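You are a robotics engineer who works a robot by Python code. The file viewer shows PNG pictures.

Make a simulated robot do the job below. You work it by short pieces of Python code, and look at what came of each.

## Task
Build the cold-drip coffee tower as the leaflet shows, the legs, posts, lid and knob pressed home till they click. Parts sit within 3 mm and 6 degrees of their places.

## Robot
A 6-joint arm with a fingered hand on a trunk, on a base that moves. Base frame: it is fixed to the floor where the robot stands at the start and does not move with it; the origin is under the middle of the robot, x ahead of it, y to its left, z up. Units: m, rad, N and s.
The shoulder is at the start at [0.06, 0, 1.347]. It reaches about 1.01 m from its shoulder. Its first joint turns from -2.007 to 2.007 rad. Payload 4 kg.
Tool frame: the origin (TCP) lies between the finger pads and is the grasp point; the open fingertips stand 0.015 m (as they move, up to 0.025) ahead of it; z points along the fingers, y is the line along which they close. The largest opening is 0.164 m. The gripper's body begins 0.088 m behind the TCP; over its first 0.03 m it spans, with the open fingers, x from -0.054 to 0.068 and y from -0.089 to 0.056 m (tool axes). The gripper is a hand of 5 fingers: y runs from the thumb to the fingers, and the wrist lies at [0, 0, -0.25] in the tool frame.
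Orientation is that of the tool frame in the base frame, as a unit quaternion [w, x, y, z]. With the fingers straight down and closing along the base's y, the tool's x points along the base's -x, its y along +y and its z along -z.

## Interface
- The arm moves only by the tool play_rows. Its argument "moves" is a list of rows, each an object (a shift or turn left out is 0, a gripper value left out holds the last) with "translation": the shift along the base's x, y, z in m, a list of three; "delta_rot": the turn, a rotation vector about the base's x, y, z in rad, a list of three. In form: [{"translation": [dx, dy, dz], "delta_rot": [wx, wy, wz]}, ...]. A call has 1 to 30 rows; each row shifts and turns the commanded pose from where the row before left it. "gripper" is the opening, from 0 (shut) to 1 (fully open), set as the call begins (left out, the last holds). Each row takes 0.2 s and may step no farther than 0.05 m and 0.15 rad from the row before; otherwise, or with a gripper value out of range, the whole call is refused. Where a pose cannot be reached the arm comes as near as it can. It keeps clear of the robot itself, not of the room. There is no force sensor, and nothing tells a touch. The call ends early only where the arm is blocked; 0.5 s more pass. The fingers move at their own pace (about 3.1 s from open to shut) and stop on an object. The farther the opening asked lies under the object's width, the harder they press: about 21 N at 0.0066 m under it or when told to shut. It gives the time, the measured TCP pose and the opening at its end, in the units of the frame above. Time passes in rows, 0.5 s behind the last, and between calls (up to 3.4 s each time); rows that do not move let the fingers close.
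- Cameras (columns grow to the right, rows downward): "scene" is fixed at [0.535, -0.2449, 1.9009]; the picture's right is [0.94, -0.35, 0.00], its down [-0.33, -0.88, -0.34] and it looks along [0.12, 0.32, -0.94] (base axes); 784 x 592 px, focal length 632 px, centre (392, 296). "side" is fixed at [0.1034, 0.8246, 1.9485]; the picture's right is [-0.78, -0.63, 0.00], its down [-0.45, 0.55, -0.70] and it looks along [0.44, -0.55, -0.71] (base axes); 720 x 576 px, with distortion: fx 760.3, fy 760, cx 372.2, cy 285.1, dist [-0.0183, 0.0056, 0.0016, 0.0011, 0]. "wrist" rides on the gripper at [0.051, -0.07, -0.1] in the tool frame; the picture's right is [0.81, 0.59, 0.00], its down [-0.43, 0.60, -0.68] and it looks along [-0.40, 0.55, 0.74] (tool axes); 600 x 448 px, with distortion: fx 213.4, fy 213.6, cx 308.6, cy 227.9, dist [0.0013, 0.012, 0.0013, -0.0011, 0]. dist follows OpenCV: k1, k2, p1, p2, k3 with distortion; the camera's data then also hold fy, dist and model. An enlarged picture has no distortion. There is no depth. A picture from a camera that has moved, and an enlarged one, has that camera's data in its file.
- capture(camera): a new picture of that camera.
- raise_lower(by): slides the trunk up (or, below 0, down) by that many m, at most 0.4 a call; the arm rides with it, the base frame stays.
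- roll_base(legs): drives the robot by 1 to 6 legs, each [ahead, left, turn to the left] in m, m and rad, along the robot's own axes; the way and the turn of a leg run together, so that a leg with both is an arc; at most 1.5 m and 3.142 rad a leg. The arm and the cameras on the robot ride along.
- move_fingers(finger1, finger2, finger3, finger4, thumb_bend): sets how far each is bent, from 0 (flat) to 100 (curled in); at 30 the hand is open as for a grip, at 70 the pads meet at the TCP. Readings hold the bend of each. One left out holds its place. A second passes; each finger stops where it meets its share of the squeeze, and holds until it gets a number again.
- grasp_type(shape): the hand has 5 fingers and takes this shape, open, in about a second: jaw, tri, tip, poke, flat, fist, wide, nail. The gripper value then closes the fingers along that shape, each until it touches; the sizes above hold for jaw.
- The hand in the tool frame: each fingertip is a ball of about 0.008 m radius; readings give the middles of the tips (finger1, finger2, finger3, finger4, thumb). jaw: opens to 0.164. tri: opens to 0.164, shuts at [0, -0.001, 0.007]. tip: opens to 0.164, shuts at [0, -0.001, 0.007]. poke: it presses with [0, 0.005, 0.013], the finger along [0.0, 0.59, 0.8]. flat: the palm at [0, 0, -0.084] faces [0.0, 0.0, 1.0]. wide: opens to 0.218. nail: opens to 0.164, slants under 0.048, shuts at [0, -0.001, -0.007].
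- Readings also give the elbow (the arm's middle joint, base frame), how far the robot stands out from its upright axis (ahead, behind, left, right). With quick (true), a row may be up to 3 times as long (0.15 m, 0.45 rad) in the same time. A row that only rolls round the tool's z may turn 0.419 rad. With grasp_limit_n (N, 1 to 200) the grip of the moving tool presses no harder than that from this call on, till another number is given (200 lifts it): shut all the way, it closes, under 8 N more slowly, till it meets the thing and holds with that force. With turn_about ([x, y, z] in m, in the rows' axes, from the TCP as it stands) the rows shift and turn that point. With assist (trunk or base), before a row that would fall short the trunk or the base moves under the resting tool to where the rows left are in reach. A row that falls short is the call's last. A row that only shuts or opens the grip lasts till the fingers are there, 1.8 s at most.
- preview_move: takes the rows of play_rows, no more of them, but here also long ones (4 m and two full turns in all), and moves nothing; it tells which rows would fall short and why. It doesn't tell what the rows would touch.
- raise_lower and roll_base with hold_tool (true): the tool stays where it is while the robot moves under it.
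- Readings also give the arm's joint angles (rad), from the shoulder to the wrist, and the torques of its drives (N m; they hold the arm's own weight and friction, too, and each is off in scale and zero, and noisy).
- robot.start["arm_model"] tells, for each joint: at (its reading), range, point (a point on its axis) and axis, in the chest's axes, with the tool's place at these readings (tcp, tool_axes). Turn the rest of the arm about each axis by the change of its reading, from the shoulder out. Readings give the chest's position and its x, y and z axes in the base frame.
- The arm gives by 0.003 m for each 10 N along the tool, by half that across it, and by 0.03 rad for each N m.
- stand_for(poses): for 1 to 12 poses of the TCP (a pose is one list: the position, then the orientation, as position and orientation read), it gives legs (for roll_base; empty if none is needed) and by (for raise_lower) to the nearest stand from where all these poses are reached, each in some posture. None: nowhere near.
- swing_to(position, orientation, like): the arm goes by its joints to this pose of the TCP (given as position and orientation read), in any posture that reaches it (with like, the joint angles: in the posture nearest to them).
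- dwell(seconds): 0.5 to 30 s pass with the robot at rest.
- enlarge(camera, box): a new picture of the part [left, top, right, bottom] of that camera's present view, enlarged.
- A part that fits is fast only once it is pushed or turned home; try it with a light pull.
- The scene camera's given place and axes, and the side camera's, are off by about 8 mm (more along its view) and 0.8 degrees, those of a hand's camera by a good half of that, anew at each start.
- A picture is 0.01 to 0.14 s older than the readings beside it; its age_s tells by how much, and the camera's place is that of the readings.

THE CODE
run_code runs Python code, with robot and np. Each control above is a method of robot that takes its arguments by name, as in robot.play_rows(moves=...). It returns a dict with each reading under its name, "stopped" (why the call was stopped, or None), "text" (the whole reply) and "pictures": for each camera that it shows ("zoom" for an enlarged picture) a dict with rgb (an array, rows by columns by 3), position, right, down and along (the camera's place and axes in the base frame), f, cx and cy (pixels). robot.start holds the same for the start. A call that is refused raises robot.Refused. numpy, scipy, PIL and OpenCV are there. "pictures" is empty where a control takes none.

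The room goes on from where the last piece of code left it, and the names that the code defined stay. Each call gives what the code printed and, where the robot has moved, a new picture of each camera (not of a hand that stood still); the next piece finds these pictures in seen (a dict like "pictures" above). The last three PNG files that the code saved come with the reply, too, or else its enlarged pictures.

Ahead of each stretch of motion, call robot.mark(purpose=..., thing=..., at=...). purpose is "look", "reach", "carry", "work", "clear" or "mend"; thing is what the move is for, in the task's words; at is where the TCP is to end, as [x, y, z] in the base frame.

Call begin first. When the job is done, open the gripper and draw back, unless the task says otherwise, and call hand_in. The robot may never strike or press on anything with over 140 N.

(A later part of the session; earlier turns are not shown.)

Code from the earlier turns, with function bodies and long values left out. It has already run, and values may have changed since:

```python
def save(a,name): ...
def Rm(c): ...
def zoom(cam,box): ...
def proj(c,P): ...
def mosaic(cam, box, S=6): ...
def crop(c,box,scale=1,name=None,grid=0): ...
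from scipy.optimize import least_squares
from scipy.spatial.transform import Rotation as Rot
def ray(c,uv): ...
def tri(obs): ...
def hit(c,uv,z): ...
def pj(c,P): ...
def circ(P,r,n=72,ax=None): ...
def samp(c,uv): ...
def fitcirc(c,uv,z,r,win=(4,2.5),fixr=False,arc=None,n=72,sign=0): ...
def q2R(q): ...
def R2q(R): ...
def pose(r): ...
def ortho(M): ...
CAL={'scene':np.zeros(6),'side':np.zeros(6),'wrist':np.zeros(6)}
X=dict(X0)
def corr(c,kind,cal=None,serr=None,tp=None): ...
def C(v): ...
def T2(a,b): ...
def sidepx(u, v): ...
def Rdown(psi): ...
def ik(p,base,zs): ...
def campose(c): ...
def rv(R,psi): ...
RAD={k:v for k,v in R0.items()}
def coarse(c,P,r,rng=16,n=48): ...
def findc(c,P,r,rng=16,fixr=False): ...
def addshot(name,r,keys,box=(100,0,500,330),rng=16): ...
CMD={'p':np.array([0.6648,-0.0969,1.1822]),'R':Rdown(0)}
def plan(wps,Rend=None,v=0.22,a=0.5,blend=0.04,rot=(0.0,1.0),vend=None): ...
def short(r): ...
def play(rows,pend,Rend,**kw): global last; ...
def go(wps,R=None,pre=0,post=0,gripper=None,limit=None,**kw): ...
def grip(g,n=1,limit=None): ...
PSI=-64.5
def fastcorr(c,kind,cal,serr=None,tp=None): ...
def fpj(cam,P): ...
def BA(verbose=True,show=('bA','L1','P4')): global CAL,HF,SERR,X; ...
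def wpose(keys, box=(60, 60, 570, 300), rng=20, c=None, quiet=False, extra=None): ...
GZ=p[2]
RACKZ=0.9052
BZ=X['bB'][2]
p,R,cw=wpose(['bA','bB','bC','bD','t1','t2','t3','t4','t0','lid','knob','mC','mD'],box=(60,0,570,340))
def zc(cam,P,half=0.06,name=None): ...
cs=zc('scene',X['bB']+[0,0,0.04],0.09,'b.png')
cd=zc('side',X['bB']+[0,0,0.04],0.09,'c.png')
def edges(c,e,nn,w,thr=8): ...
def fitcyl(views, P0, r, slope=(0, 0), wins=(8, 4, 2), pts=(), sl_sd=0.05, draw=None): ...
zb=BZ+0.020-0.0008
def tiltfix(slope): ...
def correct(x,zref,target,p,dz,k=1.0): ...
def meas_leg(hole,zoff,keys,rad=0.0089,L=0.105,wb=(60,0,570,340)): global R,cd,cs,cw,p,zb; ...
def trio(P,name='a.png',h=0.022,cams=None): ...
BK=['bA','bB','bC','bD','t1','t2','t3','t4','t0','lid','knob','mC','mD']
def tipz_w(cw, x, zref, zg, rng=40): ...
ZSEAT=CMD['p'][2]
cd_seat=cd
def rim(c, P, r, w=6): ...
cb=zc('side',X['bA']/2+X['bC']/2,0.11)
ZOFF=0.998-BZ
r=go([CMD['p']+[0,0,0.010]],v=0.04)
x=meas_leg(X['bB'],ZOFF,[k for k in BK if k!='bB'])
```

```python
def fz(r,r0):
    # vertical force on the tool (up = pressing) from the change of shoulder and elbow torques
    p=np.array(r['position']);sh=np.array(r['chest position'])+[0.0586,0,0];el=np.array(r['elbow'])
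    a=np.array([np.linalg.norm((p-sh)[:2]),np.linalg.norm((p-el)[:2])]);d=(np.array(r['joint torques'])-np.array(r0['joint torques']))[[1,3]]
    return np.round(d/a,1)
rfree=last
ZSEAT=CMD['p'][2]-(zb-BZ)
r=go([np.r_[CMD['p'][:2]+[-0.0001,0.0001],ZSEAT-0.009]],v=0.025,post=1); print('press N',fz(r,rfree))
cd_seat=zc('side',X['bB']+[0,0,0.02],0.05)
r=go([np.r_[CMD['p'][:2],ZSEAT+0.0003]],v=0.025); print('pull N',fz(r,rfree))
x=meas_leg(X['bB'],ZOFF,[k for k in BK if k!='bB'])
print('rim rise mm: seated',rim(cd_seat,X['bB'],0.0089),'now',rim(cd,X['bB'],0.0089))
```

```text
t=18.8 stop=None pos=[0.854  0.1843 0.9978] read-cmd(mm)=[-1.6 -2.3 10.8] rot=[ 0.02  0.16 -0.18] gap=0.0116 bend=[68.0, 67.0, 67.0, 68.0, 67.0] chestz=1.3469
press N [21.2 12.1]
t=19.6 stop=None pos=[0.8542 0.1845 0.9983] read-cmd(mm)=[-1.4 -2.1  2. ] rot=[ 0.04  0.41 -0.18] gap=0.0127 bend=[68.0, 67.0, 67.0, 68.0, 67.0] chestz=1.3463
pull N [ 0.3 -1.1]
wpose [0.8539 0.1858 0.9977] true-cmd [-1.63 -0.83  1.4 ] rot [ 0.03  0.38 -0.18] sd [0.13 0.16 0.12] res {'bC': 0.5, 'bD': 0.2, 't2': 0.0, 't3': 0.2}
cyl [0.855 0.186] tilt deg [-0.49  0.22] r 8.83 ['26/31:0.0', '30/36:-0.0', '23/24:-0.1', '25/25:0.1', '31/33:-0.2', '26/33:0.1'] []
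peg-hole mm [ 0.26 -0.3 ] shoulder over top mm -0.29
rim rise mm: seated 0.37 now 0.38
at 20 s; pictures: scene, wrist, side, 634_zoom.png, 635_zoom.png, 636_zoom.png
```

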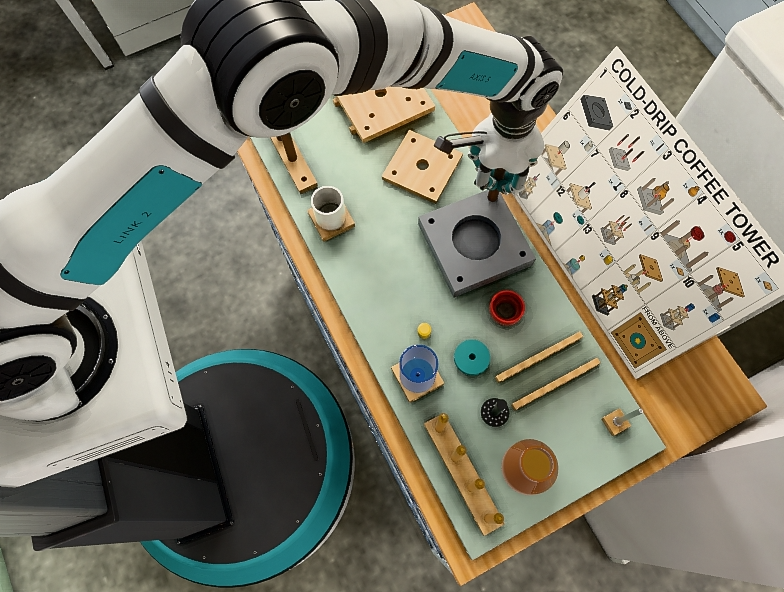

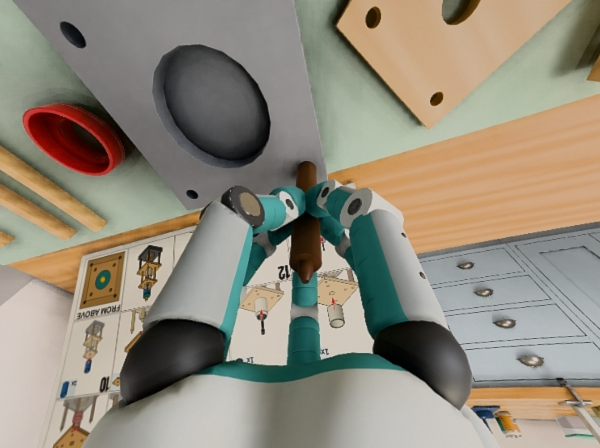

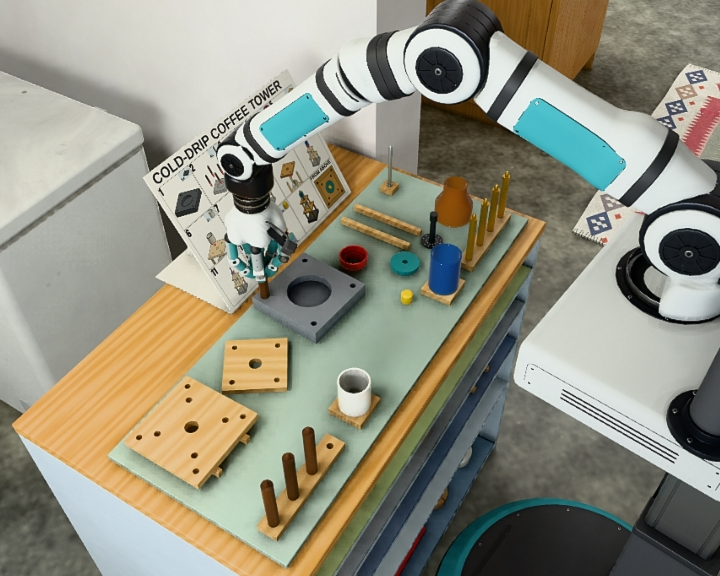

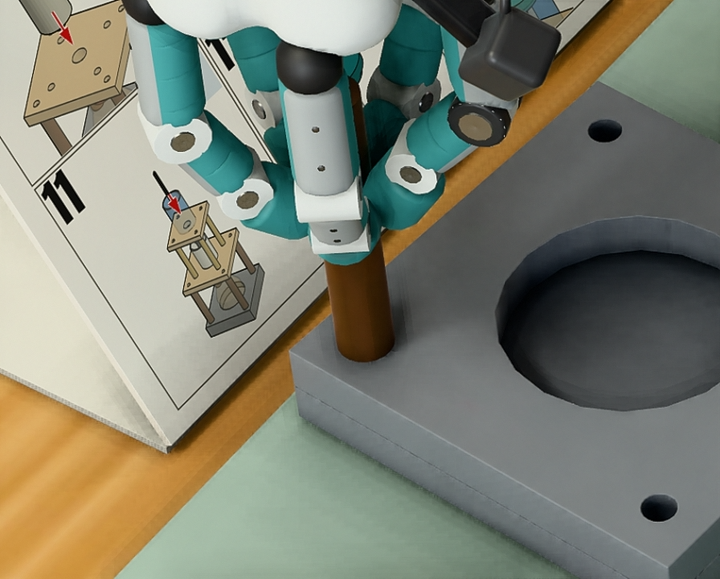

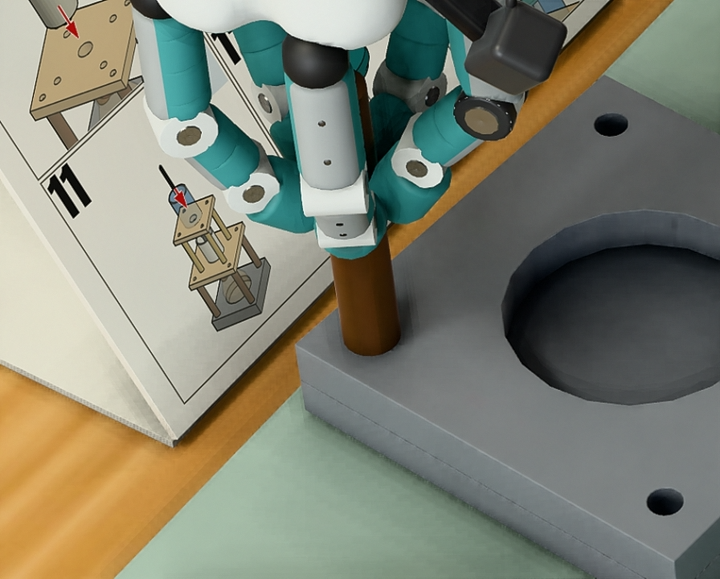

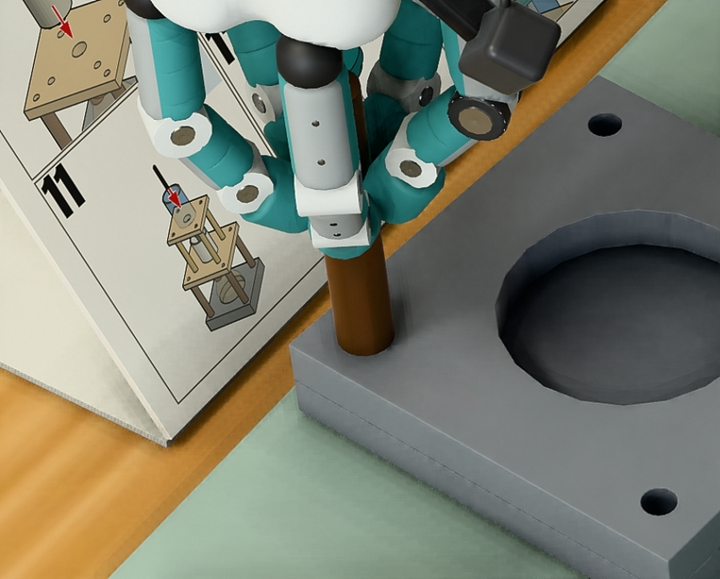

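```python
def zc(cam,P,half=0.05,name=None):
    c0=corr(robot.start['pictures'][cam],cam); uv=proj(c0,P)[0]; h=half*c0['f']/((np.array(P)-c0['position'])@c0['along'])
    H,W=c0['rgb'].shape[:2]
    box=[int(max(0,uv[0]-h)),int(max(0,uv[1]-h)),int(min(W,uv[0]+h)),int(min(H,uv[1]+h))]
    tw,th=int(W/6),int(H/6)
    if box[2]-box[0]<tw: box[0]=int(np.clip(uv[0]-tw/2,0,W-tw));box[2]=box[0]+tw
    if box[3]-box[1]<th: box[1]=int(np.clip(uv[1]-th/2,0,H-th));box[3]=box[1]+th
    c=corr(mosaic(cam,box),cam)
    if name: save(c['rgb'],name)
    return c
r=go([CMD['p']+[0,0,0.0012]],v=0.025); print('pull N',fz(r,rfree))
x=meas_leg(X['bB'],ZOFF,[k for k in BK if k!='bB'])
print('rim rise mm: seated',rim(cd_seat,X['bB'],0.0089),'now',rim(cd,X['bB'],0.0089)); trio(X['bB']+[0,0,0.005])
```

```text
t=20.3 stop=None pos=[0.8533 0.1842 0.9971] read-cmd(mm)=[-2.3 -2.4 -0.4] rot=[-0.02  0.31 -0.18] gap=0.0123 bend=[68.0, 67.0, 67.0, 68.0, 67.0] chestz=1.3467
pull N [-3.5 -2. ]
wpose [0.8538 0.1859 0.9979] true-cmd [-1.79 -0.7   0.4 ] rot [ 0.02  0.26 -0.18] sd [0.13 0.16 0.12] res {'bC': 0.4, 'bD': 0.1, 't2': 0.2, 't3': 0.2}
cyl [0.8551 0.186 ] tilt deg [-0.65  0.33] r 8.83 ['28/32:-0.0', '31/36:-0.1', '23/23:0.0', '23/25:0.2', '33/33:-0.1', '29/33:0.0'] []
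peg-hole mm [ 0.34 -0.32] shoulder over top mm -0.1
rim rise mm: seated 0.37 now 0.37
at 20 s; pictures: scene, wrist, side, a.png
```

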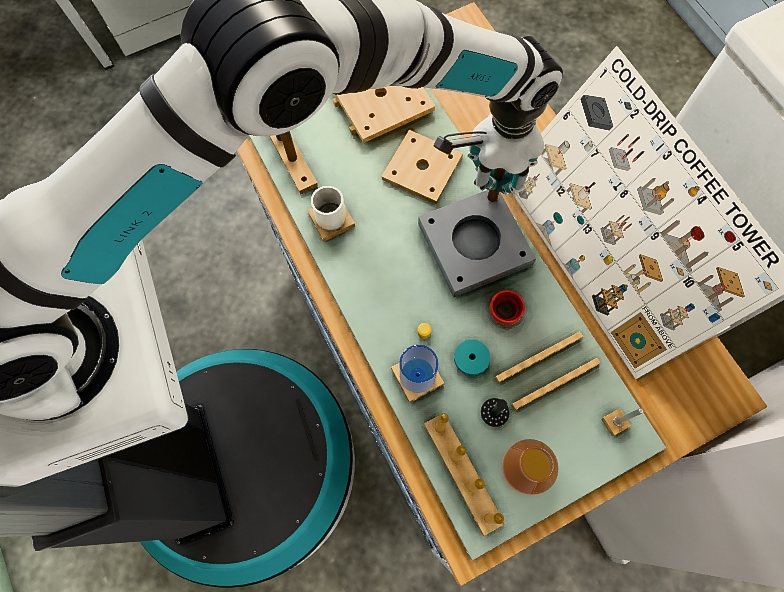

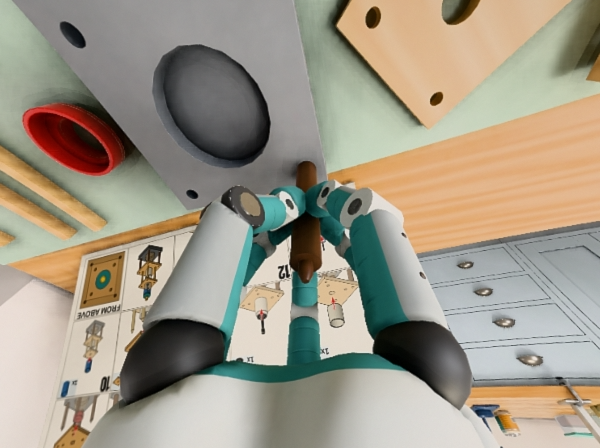

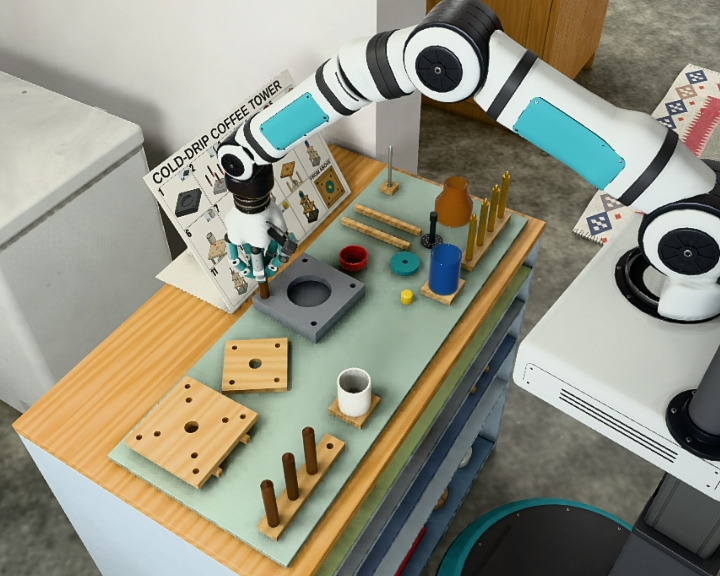

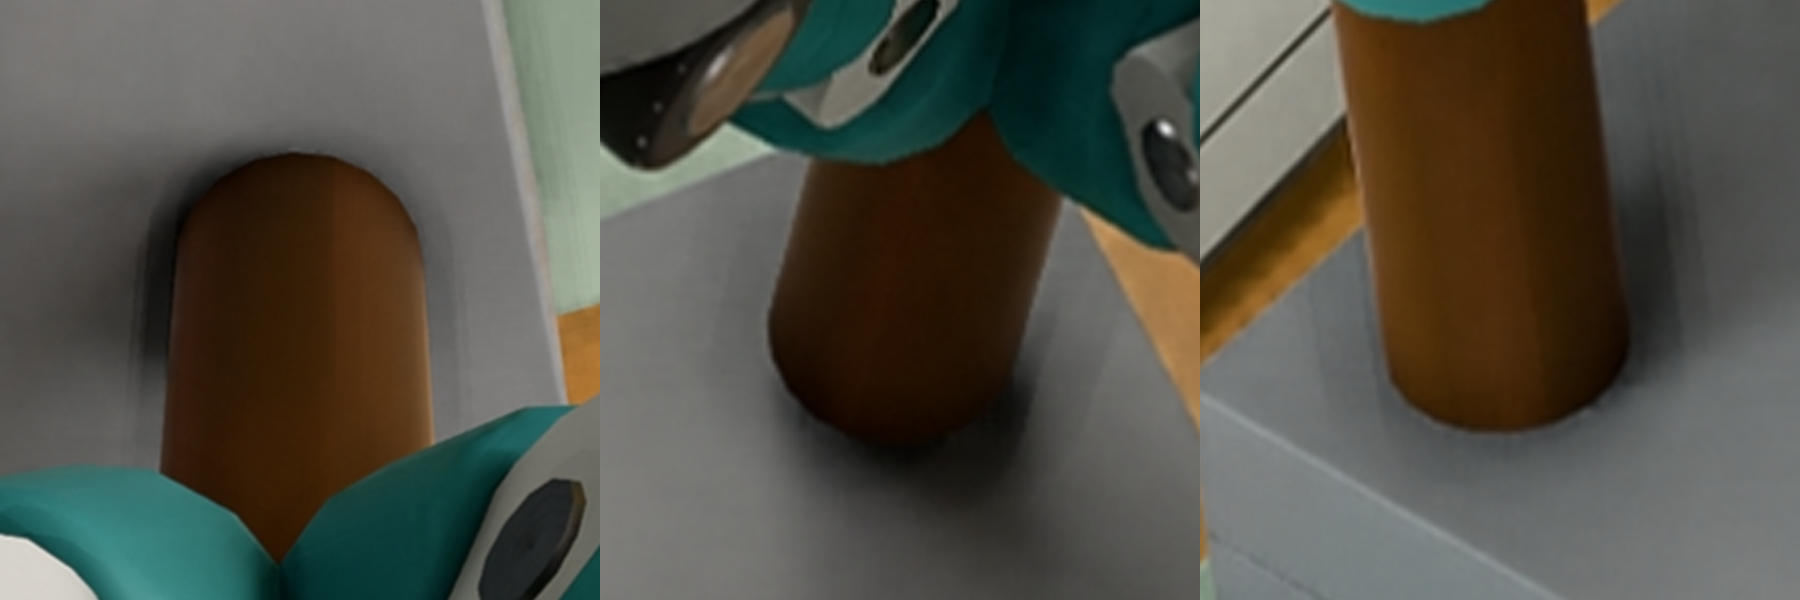

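```python
GC=np.array([0.0,0.0011,0])   # grip centre in the tool frame
OFF=np.array([-0.0015,-0.00035,0.001])
def mk(purpose,thing,at): robot.mark(purpose=purpose,thing=thing,at=[float(round(v,4)) for v in at])
def next_leg(k,zc_=1.078):
    mk('clear','leg',np.r_[CMD['p'][:2],zc_])
    grip(0.22)
    tgt=np.r_[X[k][:2],0.981]-Rdown(PSI)@GC; g=tgt-OFF
    mk('reach','leg',tgt)
    c0=CMD['p'].copy()
    r=go([np.r_[c0[:2],zc_+0.02],np.r_[g[:2],zc_],g],Rdown(PSI),v=0.22,a=0.35,blend=[0.03,0.035],rot=(0.2,0.7))
    global p,R,cw
    p,R,cw=wpose(['L1','L2','L3','t0','t1','t2','t3','t4','lid','knob','mA','mB','miA','mD','miD','m0','bA','bD'],box=(30,60,590,400))
    print('leg - grip centre mm',(X[k]-(p+R@GC))[:2]*1000)
    crop(cw,[700,200,2600,1800],0.5,'a.png')
next_leg('L3')
def tipat(P,rad=0.00196,rng=12):
    o=[]
    for cam in('scene','side'):
        c=zc(cam,P); f=findc(c,P,rad,rng)
        if f is not None and f['res']<0.3 and abs(f['r']/rad-1)<0.12: o.append((c,f['uv']))
        else: print(cam,'not found',None if f is None else (f['r'],f['res']))
    if len(o)==2:
        Q,e=tri(o); print('found',Q,'diff mm',np.round((Q-P)*1000,2),'miss',round(e[0]*1000,2)); return Q
    if len(o)==1:
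        Q=hit(o[0][0],o[0][1],P[2]); print('one view',Q,'diff mm',np.round((Q-P)*1000,2)); return Q
tipat(X['bB']+[0,0,0.1162])
```

```text
t=21.6 stop=None pos=[0.8549 0.1846 0.9979] read-cmd(mm)=[-0.7 -2.   0.4] rot=[-0.02  0.31 -0.18] gap=0.0365 bend=[61.0, 62.0, 62.0, 61.0, 61.0] chestz=1.3468
t=25.2 stop=None pos=[0.5514 0.3939 0.9793] read-cmd(mm)=[-2.  -2.6 -0.7] rot=[0.   0.   0.33] gap=0.0365 bend=[61.0, 61.0, 61.0, 61.0, 61.0] chestz=1.3456
wpose [0.5517 0.393  0.9804] true-cmd [-1.68 -3.5   0.41] rot [ 0.04 -0.02  0.33] sd [0.05 0.04 0.04] res {'L1': 0.0, 'L3': 0.1, 't0': 0.2, 't2': 0.3, 't3': 0.2, 't4': 0.1, 'lid': 0.3, 'knob': 0.4, 'mD': 0.1, 'miD': 0.1, 'bD': 0.2}
leg - grip centre mm [0.1802 3.1428]
found [0.8548 0.1862 1.0394] diff mm [ 0.07 -0.1   0.08] miss 0.02
at 25 s; pictures: scene, wrist, side, a.png
```

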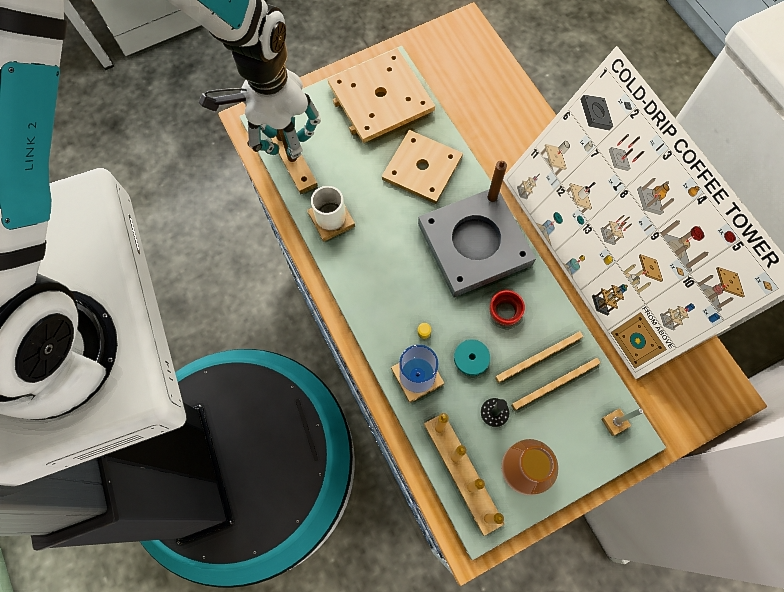

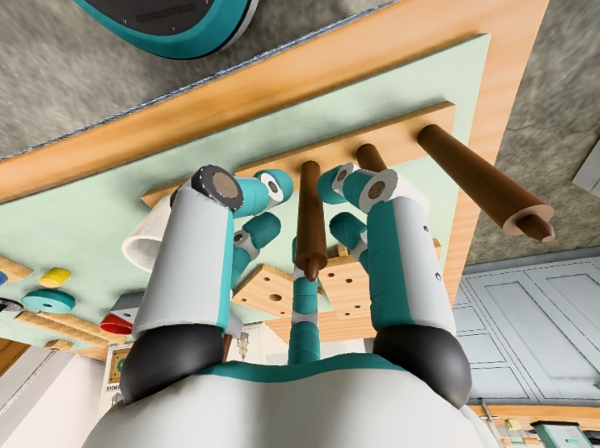

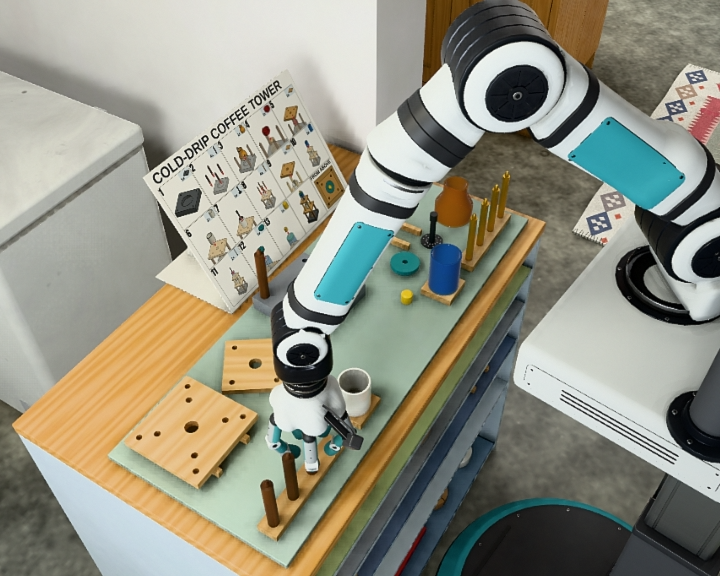

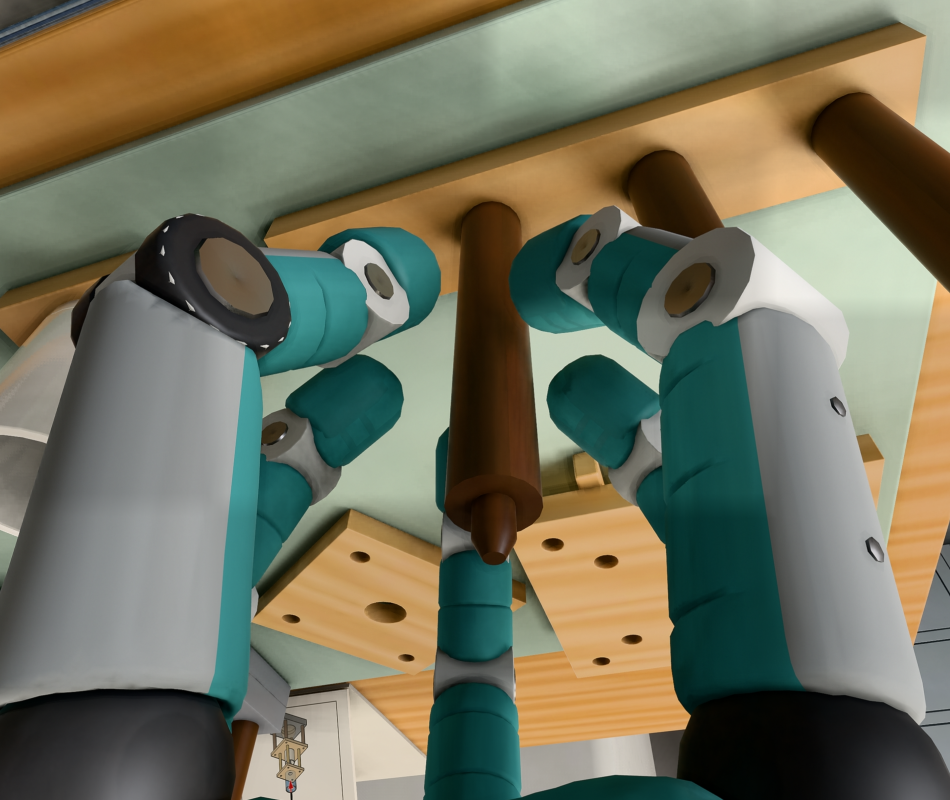

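```python
RK=['L1','L2','L3','t0','t1','t2','t3','t4','lid','knob','mA','mB','miA','mD','miD','m0','bA','bD']
def centre(k,keys=RK):
    global p,R,cw
    d=(X[k]-(p+R@GC))[:2]
    r=go([CMD['p']+np.r_[d,0]],v=0.03)
    p,R,cw=wpose(keys,box=(30,60,590,400)); print('part - grip centre mm',(X[k]-(p+R@GC))[:2]*1000)
centre('L3')
crop(cw,[700,200,2600,1800],0.4,'a.png');
```

```text
t=25.7 stop=None pos=[0.5533 0.3972 0.98  ] read-cmd(mm)=[-0.2 -2.5  0. ] rot=[0.   0.   0.33] gap=0.0365 bend=[61.0, 61.0, 61.0, 61.0, 61.0] chestz=1.3456
wpose [0.5527 0.3971 0.9803] true-cmd [-0.81 -2.59  0.32] rot [ 0.08 -0.05  0.3 ] sd [0.05 0.04 0.04] res {'L1': 0.1, 'L3': 0.1, 't0': 0.1, 't2': 0.2, 't3': 0.1, 't4': 0.1, 'lid': 0.2, 'knob': 0.3, 'mD': 0.1, 'miD': 0.1, 'bD': 0.2}
part - grip centre mm [-0.8649 -0.9089]
at 26 s; pictures: scene, wrist, side, a.png
```

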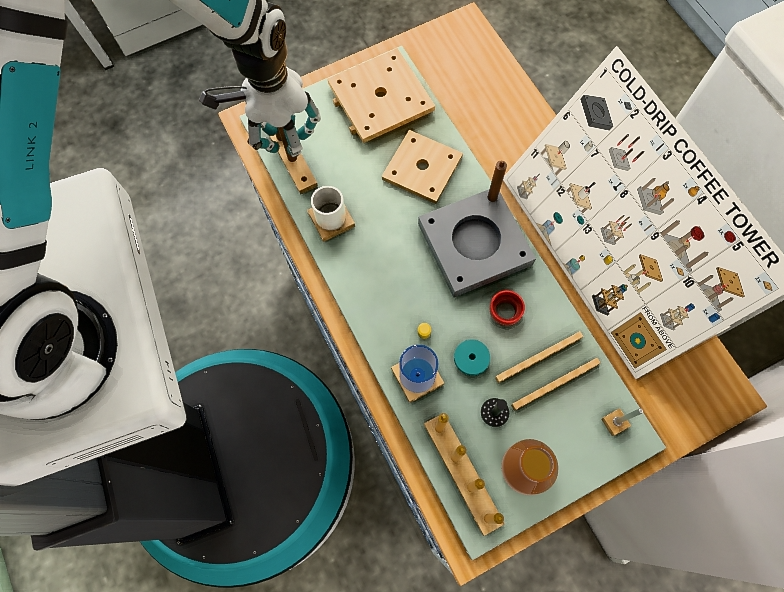

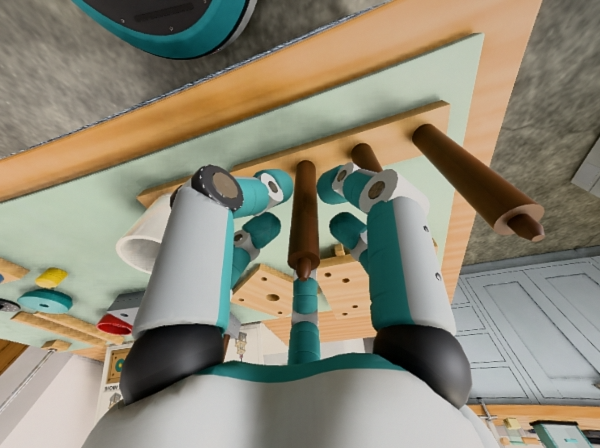

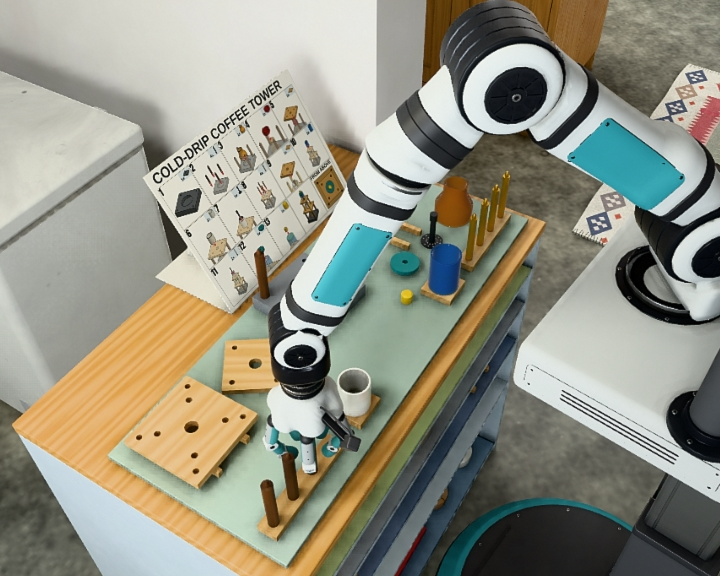

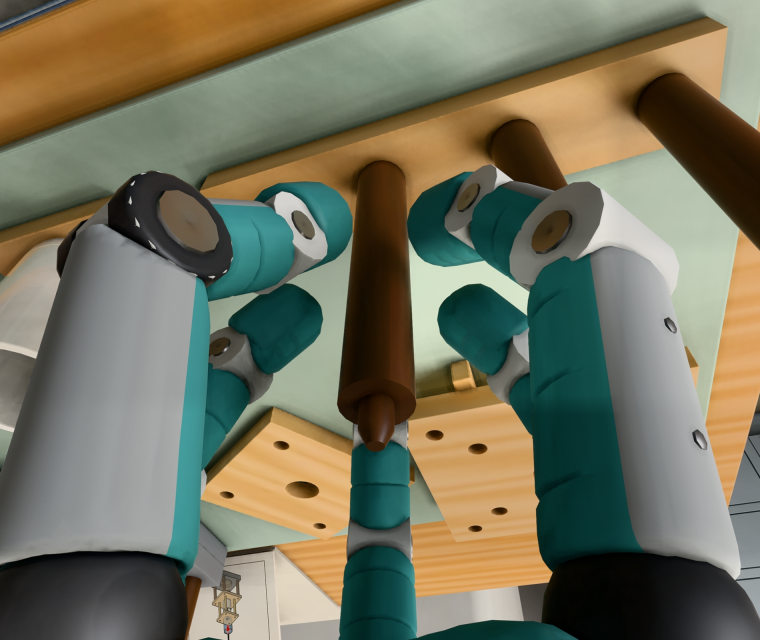

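```python
def pick_carry_leg(hk,zhi,keys,via=None):
    global ZOFF,x,GZ
    GZ=p[2]
    grip(0.0)
    ZOFF=GZ-RACKZ-0.0002
    tgt=np.r_[X[hk][:2],BZ+ZOFF+0.017]-Rdown(PSI)@GC; g=tgt-OFF
    mk('carry','leg',tgt)
    c0=CMD['p'].copy()
    w=[np.r_[c0[:2],zhi]]+([np.r_[via,zhi]] if via is not None else [])+[np.r_[g[:2],zhi],g]
    r=go(w,v=0.2,a=0.35,blend=[0.035]+([0.06] if via is not None else [])+[0.025],post=1)
    x=meas_leg(X[hk],ZOFF,keys); trio(X[hk]+[0,0,0.005])
X['LB']=X['bB']+[0,0,0.1163];RAD['LB']=0.00196
pick_carry_leg('bC',1.06,['bA','bD','t1','t2','t3','t4','t0','lid','knob','filt','LB'])
```

```text
t=27.4 stop=None pos=[0.5532 0.3967 0.9799] read-cmd(mm)=[-0.3 -3.  -0.1] rot=[0.   0.   0.33] gap=0.0126 bend=[67.0, 67.0, 68.0, 68.0, 67.0] chestz=1.3455
t=31.2 stop=None pos=[0.8577 0.0675 1.0156] read-cmd(mm)=[-2.9 -2.9  1.5] rot=[ 0.1  -0.06  0.33] gap=0.0127 bend=[67.0, 67.0, 68.0, 68.0, 67.0] chestz=1.3466
wpose [0.857  0.069  1.0163] true-cmd [-3.6  -1.33  2.2 ] rot [ 0.07 -0.05  0.31] sd [0.45 0.45 0.38] res {'LB': 0.0}
cyl [0.856  0.0701] tilt deg [0.33 0.01] r 8.91 ['14/34:-1.3', '29/35:0.3', '1/25:1.4', '1/4:-1.0', '33/33:0.2', '31/32:-0.4'] []
peg-hole mm [-4.12 -0.43] shoulder over top mm 18.2
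at 31 s; pictures: scene, wrist, side, a.png
```

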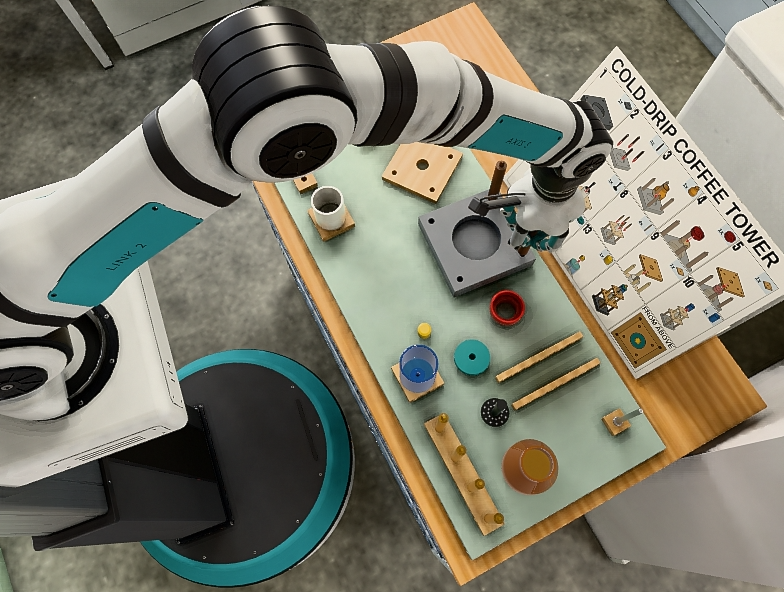

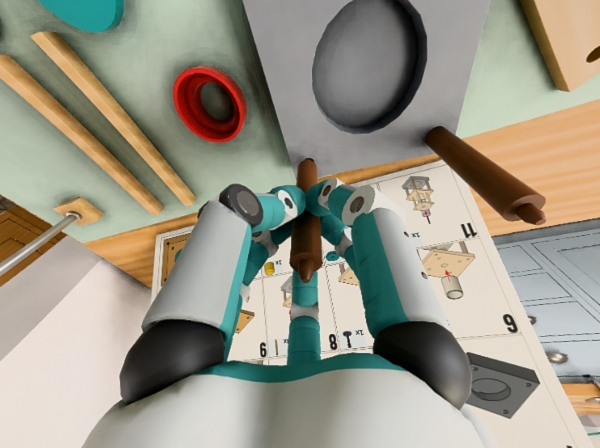

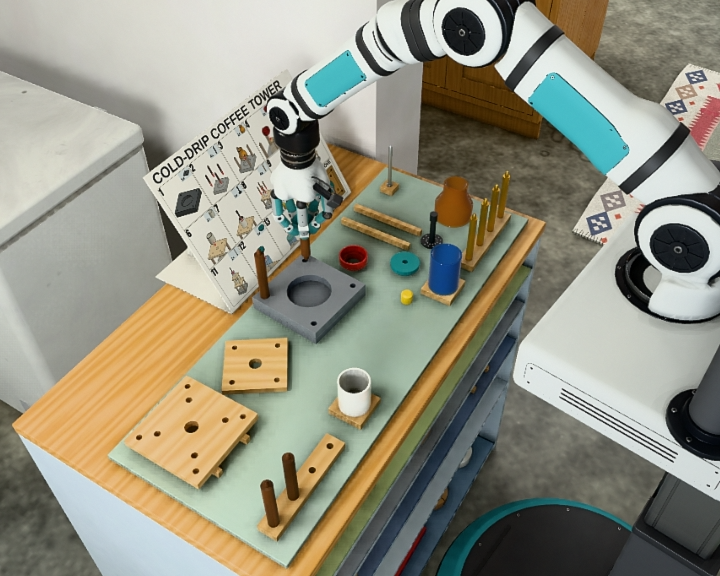

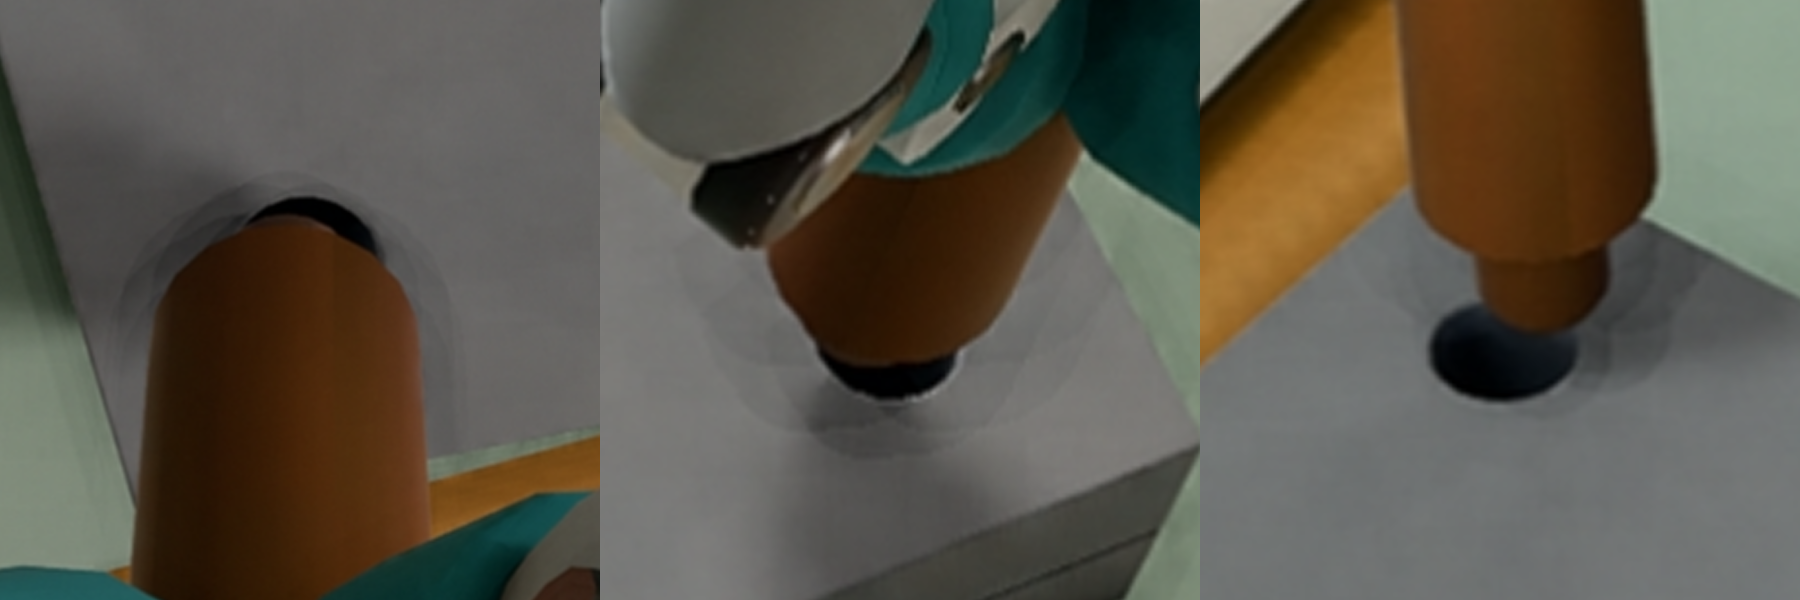

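```python
def seg(A,B,n=25,m=0.08):
    t=np.linspace(m,1-m,n)[:,None];A=np.array(A);B=np.array(B);return A+(B-A)*t,np.tile((B-A)/np.linalg.norm(B-A),(n,1))
def arcp(P,r,n=36,a0=0,a1=2*np.pi,Rb=None):
    t=np.linspace(a0,a1,n,endpoint=False)+(a1-a0)/n/2;Rb=np.eye(3) if Rb is None else Rb
    return P+r*np.stack([np.cos(t),np.sin(t),0*t],1)@Rb.T,np.stack([-np.sin(t),np.cos(t),0*t],1)@Rb.T
def cat(l): return np.concatenate([a for a,b in l]),np.concatenate([b for a,b in l])
def edgefit(model,x0,prior=None,wins=(8,4,2.5),scale=1e-3,thr=10,verbose=True,draw=None):
    # model(x) -> list of (camera, points, tangents)
    x=np.array(x0,float)
    for w in wins:
        data=[]
        for c,Q,T in model(x):
            front=(Q-c['position'])@c['along']>0.02
            e=pj(c,Q);H,W=c['rgb'].shape[:2];ins=front&(e[:,0]>10)&(e[:,0]<W-10)&(e[:,1]>10)&(e[:,1]<H-10)
            tg=pj(c,Q+T*1e-4)-e;nn=np.stack([tg[:,1],-tg[:,0]],1);nn/=np.linalg.norm(nn,axis=1)[:,None]+1e-12
            E=e.copy();ok=np.zeros(len(e),bool)
            if ins.sum(): E[ins],ok[ins]=edges(c,e[ins],nn[ins],w,thr)
            data.append((E,nn,ok))
        def f(x):
            o=[((pj(c,Q[ok])-E[ok])*nn[ok]).sum(1) if ok.any() else np.zeros(0) for (c,Q,T),(E,nn,ok) in zip(model(x),data)]
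            return np.concatenate(o+[prior(x) if prior else np.zeros(0)])
        so=least_squares(f,x,loss='cauchy',f_scale=max(0.6,w/4),x_scale=scale,max_nfev=30);x=so.x
    i=0;st=[]
    for E,nn,ok in data:
        rr=so.fun[i:i+ok.sum()];i+=ok.sum();st.append(f'{(np.abs(rr)<1).sum()}/{len(ok)}')
    sd=np.sqrt(np.diag(np.linalg.pinv(so.jac.T@so.jac)))
    edgefit.st=st;edgefit.sd=sd
    if verbose: print('inliers',st)
    return x
def square(x,z):
    a=x[2]+np.pi/4+np.arange(4)*np.pi/2;Cn=np.stack([x[0]+x[3]*2**.5*np.cos(a),x[1]+x[3]*2**.5*np.sin(a),z+0*a],1)
    return cat([seg(Cn[i],Cn[(i+1)%4]) for i in range(4)])
S,D=C('SC0'),C('SD0')
B0=np.mean([X[k] for k in('bA','bB','bC','bD')],0);v=X['bB']-X['bA']+X['bC']-X['bD'];BYAW=np.arctan2(v[1],v[0])
print(B0,np.degrees(BYAW))
xb=edgefit(lambda x:[(c,)+square(x,BZ) for c in(S,D,C('W1'))],[B0[0],B0[1],BYAW,0.0747],wins=(4,2.5));print(xb,np.degrees(xb[2]))
def poly(P,r,ph,N):
    a=ph+np.arange(N)*2*np.pi/N;V=P+r*np.stack([np.cos(a),np.sin(a),0*a],1);return cat([seg(V[i],V[(i+1)%N],4,0.15) for i in range(N)])
f=fitcirc(S,pj(S,B0)[0],BZ,0.0415,win=(8,4),n=240);Q=np.array([hit(S,e,BZ) for e in f['E']])-f['P'];ang=np.arctan2(Q[:,1],Q[:,0]);rr=np.hypot(Q[:,0],Q[:,1])
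sp={N:np.mean((rr-rr.mean())*np.exp(-1j*N*ang)) for N in range(10,33)};N=max(sp,key=lambda n:abs(sp[n]));ph=-np.angle(sp[N])/N
print(f['P'],f['r'],N,np.degrees(ph))
xr=edgefit(lambda x:[(c,)+poly(np.r_[x[:2],BZ],x[2],x[3],N) for c in(S,D)],[B0[0],B0[1],f['r']*1.008,ph],wins=(3,2));print(xr)
STAT={'base':square(xb,BZ),'recess':poly(np.r_[xr[:2],BZ],xr[2],xr[3],N)}
for k,r0 in(('fun',0.0277),('lid',0.0285),('cup',0.0267),('tank',0.0286),('knob',0.008)):
    if k=='lid': P0=X['lid']
    else: P0=X[k]
    xx=edgefit(lambda x:[(c,)+arcp(x[:3],x[3],60) for c in(S,D,C('W0'),C('W1'))],np.r_[P0,r0],wins=(4,2.5,2));print(k,xx)
    STAT[k+'rim']=arcp(xx[:3],xx[3],48); X[k+'rim']=xx[:3];RAD[k+'rim']=xx[3]
```

```text
[0.7995 0.1257 0.9232] 2.6763199957557684
inliers ['78/100', '91/100', '94/100']
[0.7995 0.1257 0.0459 0.0748] 2.631150364048434
[0.7995 0.1257 0.9231] 0.04172349950971776 20 2.6604107526508134
inliers ['80/80', '80/80']
[0.7995 0.1257 0.0421 0.0469]
inliers ['48/60', '56/60', '58/60', '54/60']
fun [ 0.8009 -0.0047  0.9174  0.0278]
inliers ['55/60', '46/60', '53/60', '54/60']
lid [ 0.716  -0.0608  0.9072  0.0288]
inliers ['60/60', '43/60', '60/60', '0/60']
cup [0.581  0.2593 0.9653 0.027 ]
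inliers ['51/60', '41/60', '45/60', '53/60']
tank [ 0.6226 -0.058   0.9853  0.029 ]
inliers ['39/60', '32/60', '5/60', '25/60']
knob [0.6597 0.0081 0.9126 0.008 ]
at 31 s; pictures: none, as the robot has not moved
```

```python
for k in('bA','bB','bC','bD','t0','t1','t2','t3','t4','lid'): STAT[k]=arcp(X[k],RAD[k],24)
STAT.pop('bB'); STAT['LB']=arcp(X['LB'],0.00196,16); STAT['LBs']=arcp(X['bB']+[0,0,0.1053],0.0089,24)
def wpose2(names=None,c=None,x0=None,box=(40,0,580,340),wins=(20,10,5,2.5),quiet=False):
    if c is None: c=mosaic('wrist',list(box))
    pc,Rc=campose(c); pr,Rr=pose(last); rd=np.r_[pr-pc,Rot.from_matrix(Rr@Rc.T).as_rotvec()]; sg=np.array([.0008,.0008,.0006,.003,.003,.003])
    Q,T=cat([STAT[k] for k in (names or STAT)])
    def cam(x):
        pp,RR,_,_=fastcorr(c,'wrist',CAL,x,pc);o=dict(c);o.update(position=pp,right=RR[0],down=RR[1],along=RR[2]);return o
    x=edgefit(lambda x:[(cam(x),Q,T)],rd/2 if x0 is None else x0,prior=lambda x:np.r_[x/sg,(x-rd)/sg]*0.5,wins=wins,verbose=False)
    p=pc+x[:3];R=Rot.from_rotvec(x[3:]).as_matrix()@Rc
    if not quiet: print('wpose',p,'true-cmd',np.round((p-CMD['p'])*1000,2),'rot',np.round(np.degrees(Rot.from_matrix(R@CMD['R'].T).as_rotvec()),2),'sd',np.round(edgefit.sd[:3]*1000,2),edgefit.st,'dev',np.round((x-rd/2)[:3]*1000,1))
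    return p,R,cam(x)
def axR(s):
    ax=np.r_[s,1.];ax/=np.linalg.norm(ax);e1=np.cross([0,1,0],ax);e1/=np.linalg.norm(e1);return np.stack([e1,np.cross(ax,e1),ax],1)
def sil(c,P,Rb,r,h0,h1,n=None):
    ax=Rb[:,2];n=n or max(4,int((h1-h0)/0.0012));A=P+np.linspace(h0,h1,n)[:,None]*ax
    v=c['position']-P;v=v-(v@ax)*ax;d=np.linalg.norm(v);v/=d;nn=np.cross(ax,v)
    return cat([(A+r*(v*r/d+s*nn*np.sqrt(1-(r/d)**2)),np.tile(ax,(n,1))) for s in(1,-1)])
def nearc(c,P,Rb,r,h=0,n=16,half=1.2,far=False):
    v=Rb.T@(c['position']-P);a=np.arctan2(v[1],v[0])+(np.pi if far else 0);return arcp(P+Rb[:,2]*h,r,n,a-half,a+half,Rb)
def legmodel(x,rad,L,cams):
    P=x[:3];Rb=axR(x[3:5]);o=[]
    for nm,c in cams.items():
        l=[sil(c,P,Rb,rad,0.001,0.022 if nm=='w' else 0.033),nearc(c,P,Rb,rad)]
        if nm=='w': l+=[sil(c,P,Rb,rad,L-0.016,L-0.002),arcp(P+Rb[:,2]*(L+0.011),0.00196,20,Rb=Rb)]
        o.append((c,)+cat(l))
    return o
def meas_leg(hole,zoff,rad=0.0089,L=0.1053,c=None,names=None):
    global p,R,cw,cs,cd,zb
    p,R,cw=wpose2(names,c=c)
    P=p+R@(GC+[0,0,zoff])
    cs=zc('scene',P+[0,0,0.01]); cd=zc('side',P+[0,0,0.01]); cams={'w':cw,'s':cs,'d':cd}
    s0=R[:2,2]/R[2,2]
    pri=lambda x:np.r_[(x[:3]+axR(x[3:5])[:,2]*(zoff-0.007)-(p+R@(GC+[0,0,0.007])))/[0.0003,0.0003,0.0003],(x[3:5]-s0)/0.02]
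    x=edgefit(lambda x:legmodel(x,rad,L,cams),np.r_[P,s0],prior=pri,wins=(14,8,4,2.5),scale=[1e-3]*3+[1e-2]*2)
    zb=x[2]; peg=x[:2]-x[3:5]*0.011
    print('peg-hole mm',np.round((peg-hole[:2])*1000,2),'tilt',np.round(np.degrees(x[3:5]),2),'shoulder over top mm',round((zb-hole[2])*1000,2),'zoff',round(p[2]-zb,4),'sd',np.round(edgefit.sd[:3]*1000,2))
    return np.r_[peg,x[3:5]]
x=meas_leg(X['bC'],ZOFF); trio(X['bC']+[0,0,0.005])
```

```text
wpose [0.8567 0.0686 1.0165] true-cmd [-3.9  -1.77  2.4 ] rot [ 0.14 -0.07  0.36] sd [0.05 0.05 0.03] ['194/676'] dev [-0.4  0.3  0.5]
inliers ['76/92', '32/68', '62/68']
peg-hole mm [-3.76 -0.74] tilt [ 0.16 -0.13] shoulder over top mm 19.2 zoff 0.0741 sd [0.06 0.03 0.11]
at 31 s; pictures: a.png
```

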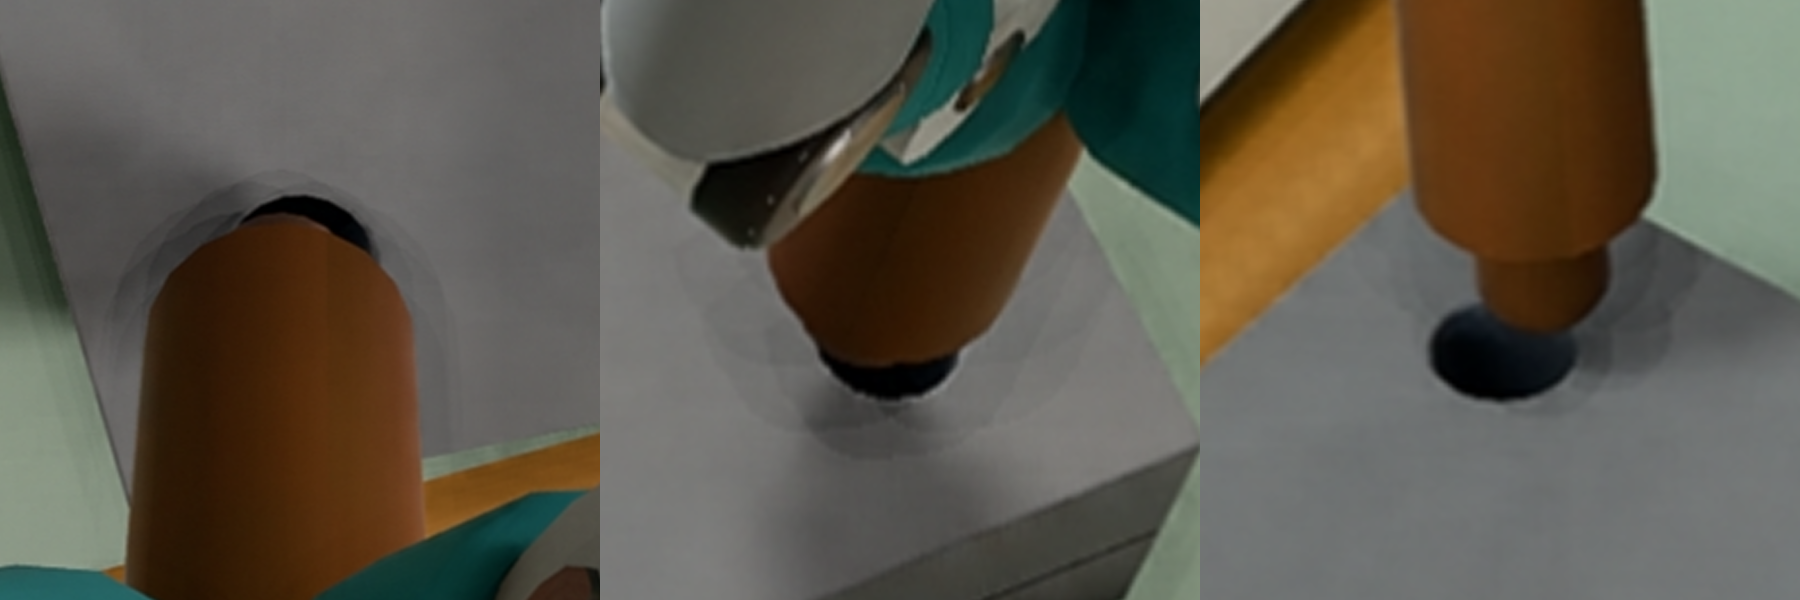

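```python
ZOFF=p[2]-zb
g,Rn=correct(x,zb-0.011,X['bC'],p,0.0135-(zb-BZ),0.0)
r=go([g],Rn,v=0.03,post=1)
x=meas_leg(X['bC'],ZOFF); trio(X['bC']+[0,0,0.005])
```

```text
t=31.9 stop=None pos=[0.8641 0.0692 1.0091] read-cmd(mm)=[-0.3 -1.9  0.7] rot=[ 0.1  -0.06  0.33] gap=0.0127 bend=[67.0, 67.0, 68.0, 68.0, 67.0] chestz=1.3466
wpose [0.862  0.0697 1.0103] true-cmd [-2.42 -1.44  1.99] rot [ 0.14 -0.05  0.36] sd [0.05 0.05 0.03] ['180/676'] dev [-1.   0.6  0.6]
inliers ['75/92', '13/68', '64/68']
peg-hole mm [1.35 0.34] tilt [ 0.06 -0.09] shoulder over top mm 13.33 zoff 0.0739 sd [0.08 0.05 0.12]
at 32 s; pictures: scene, wrist, side, a.png
```

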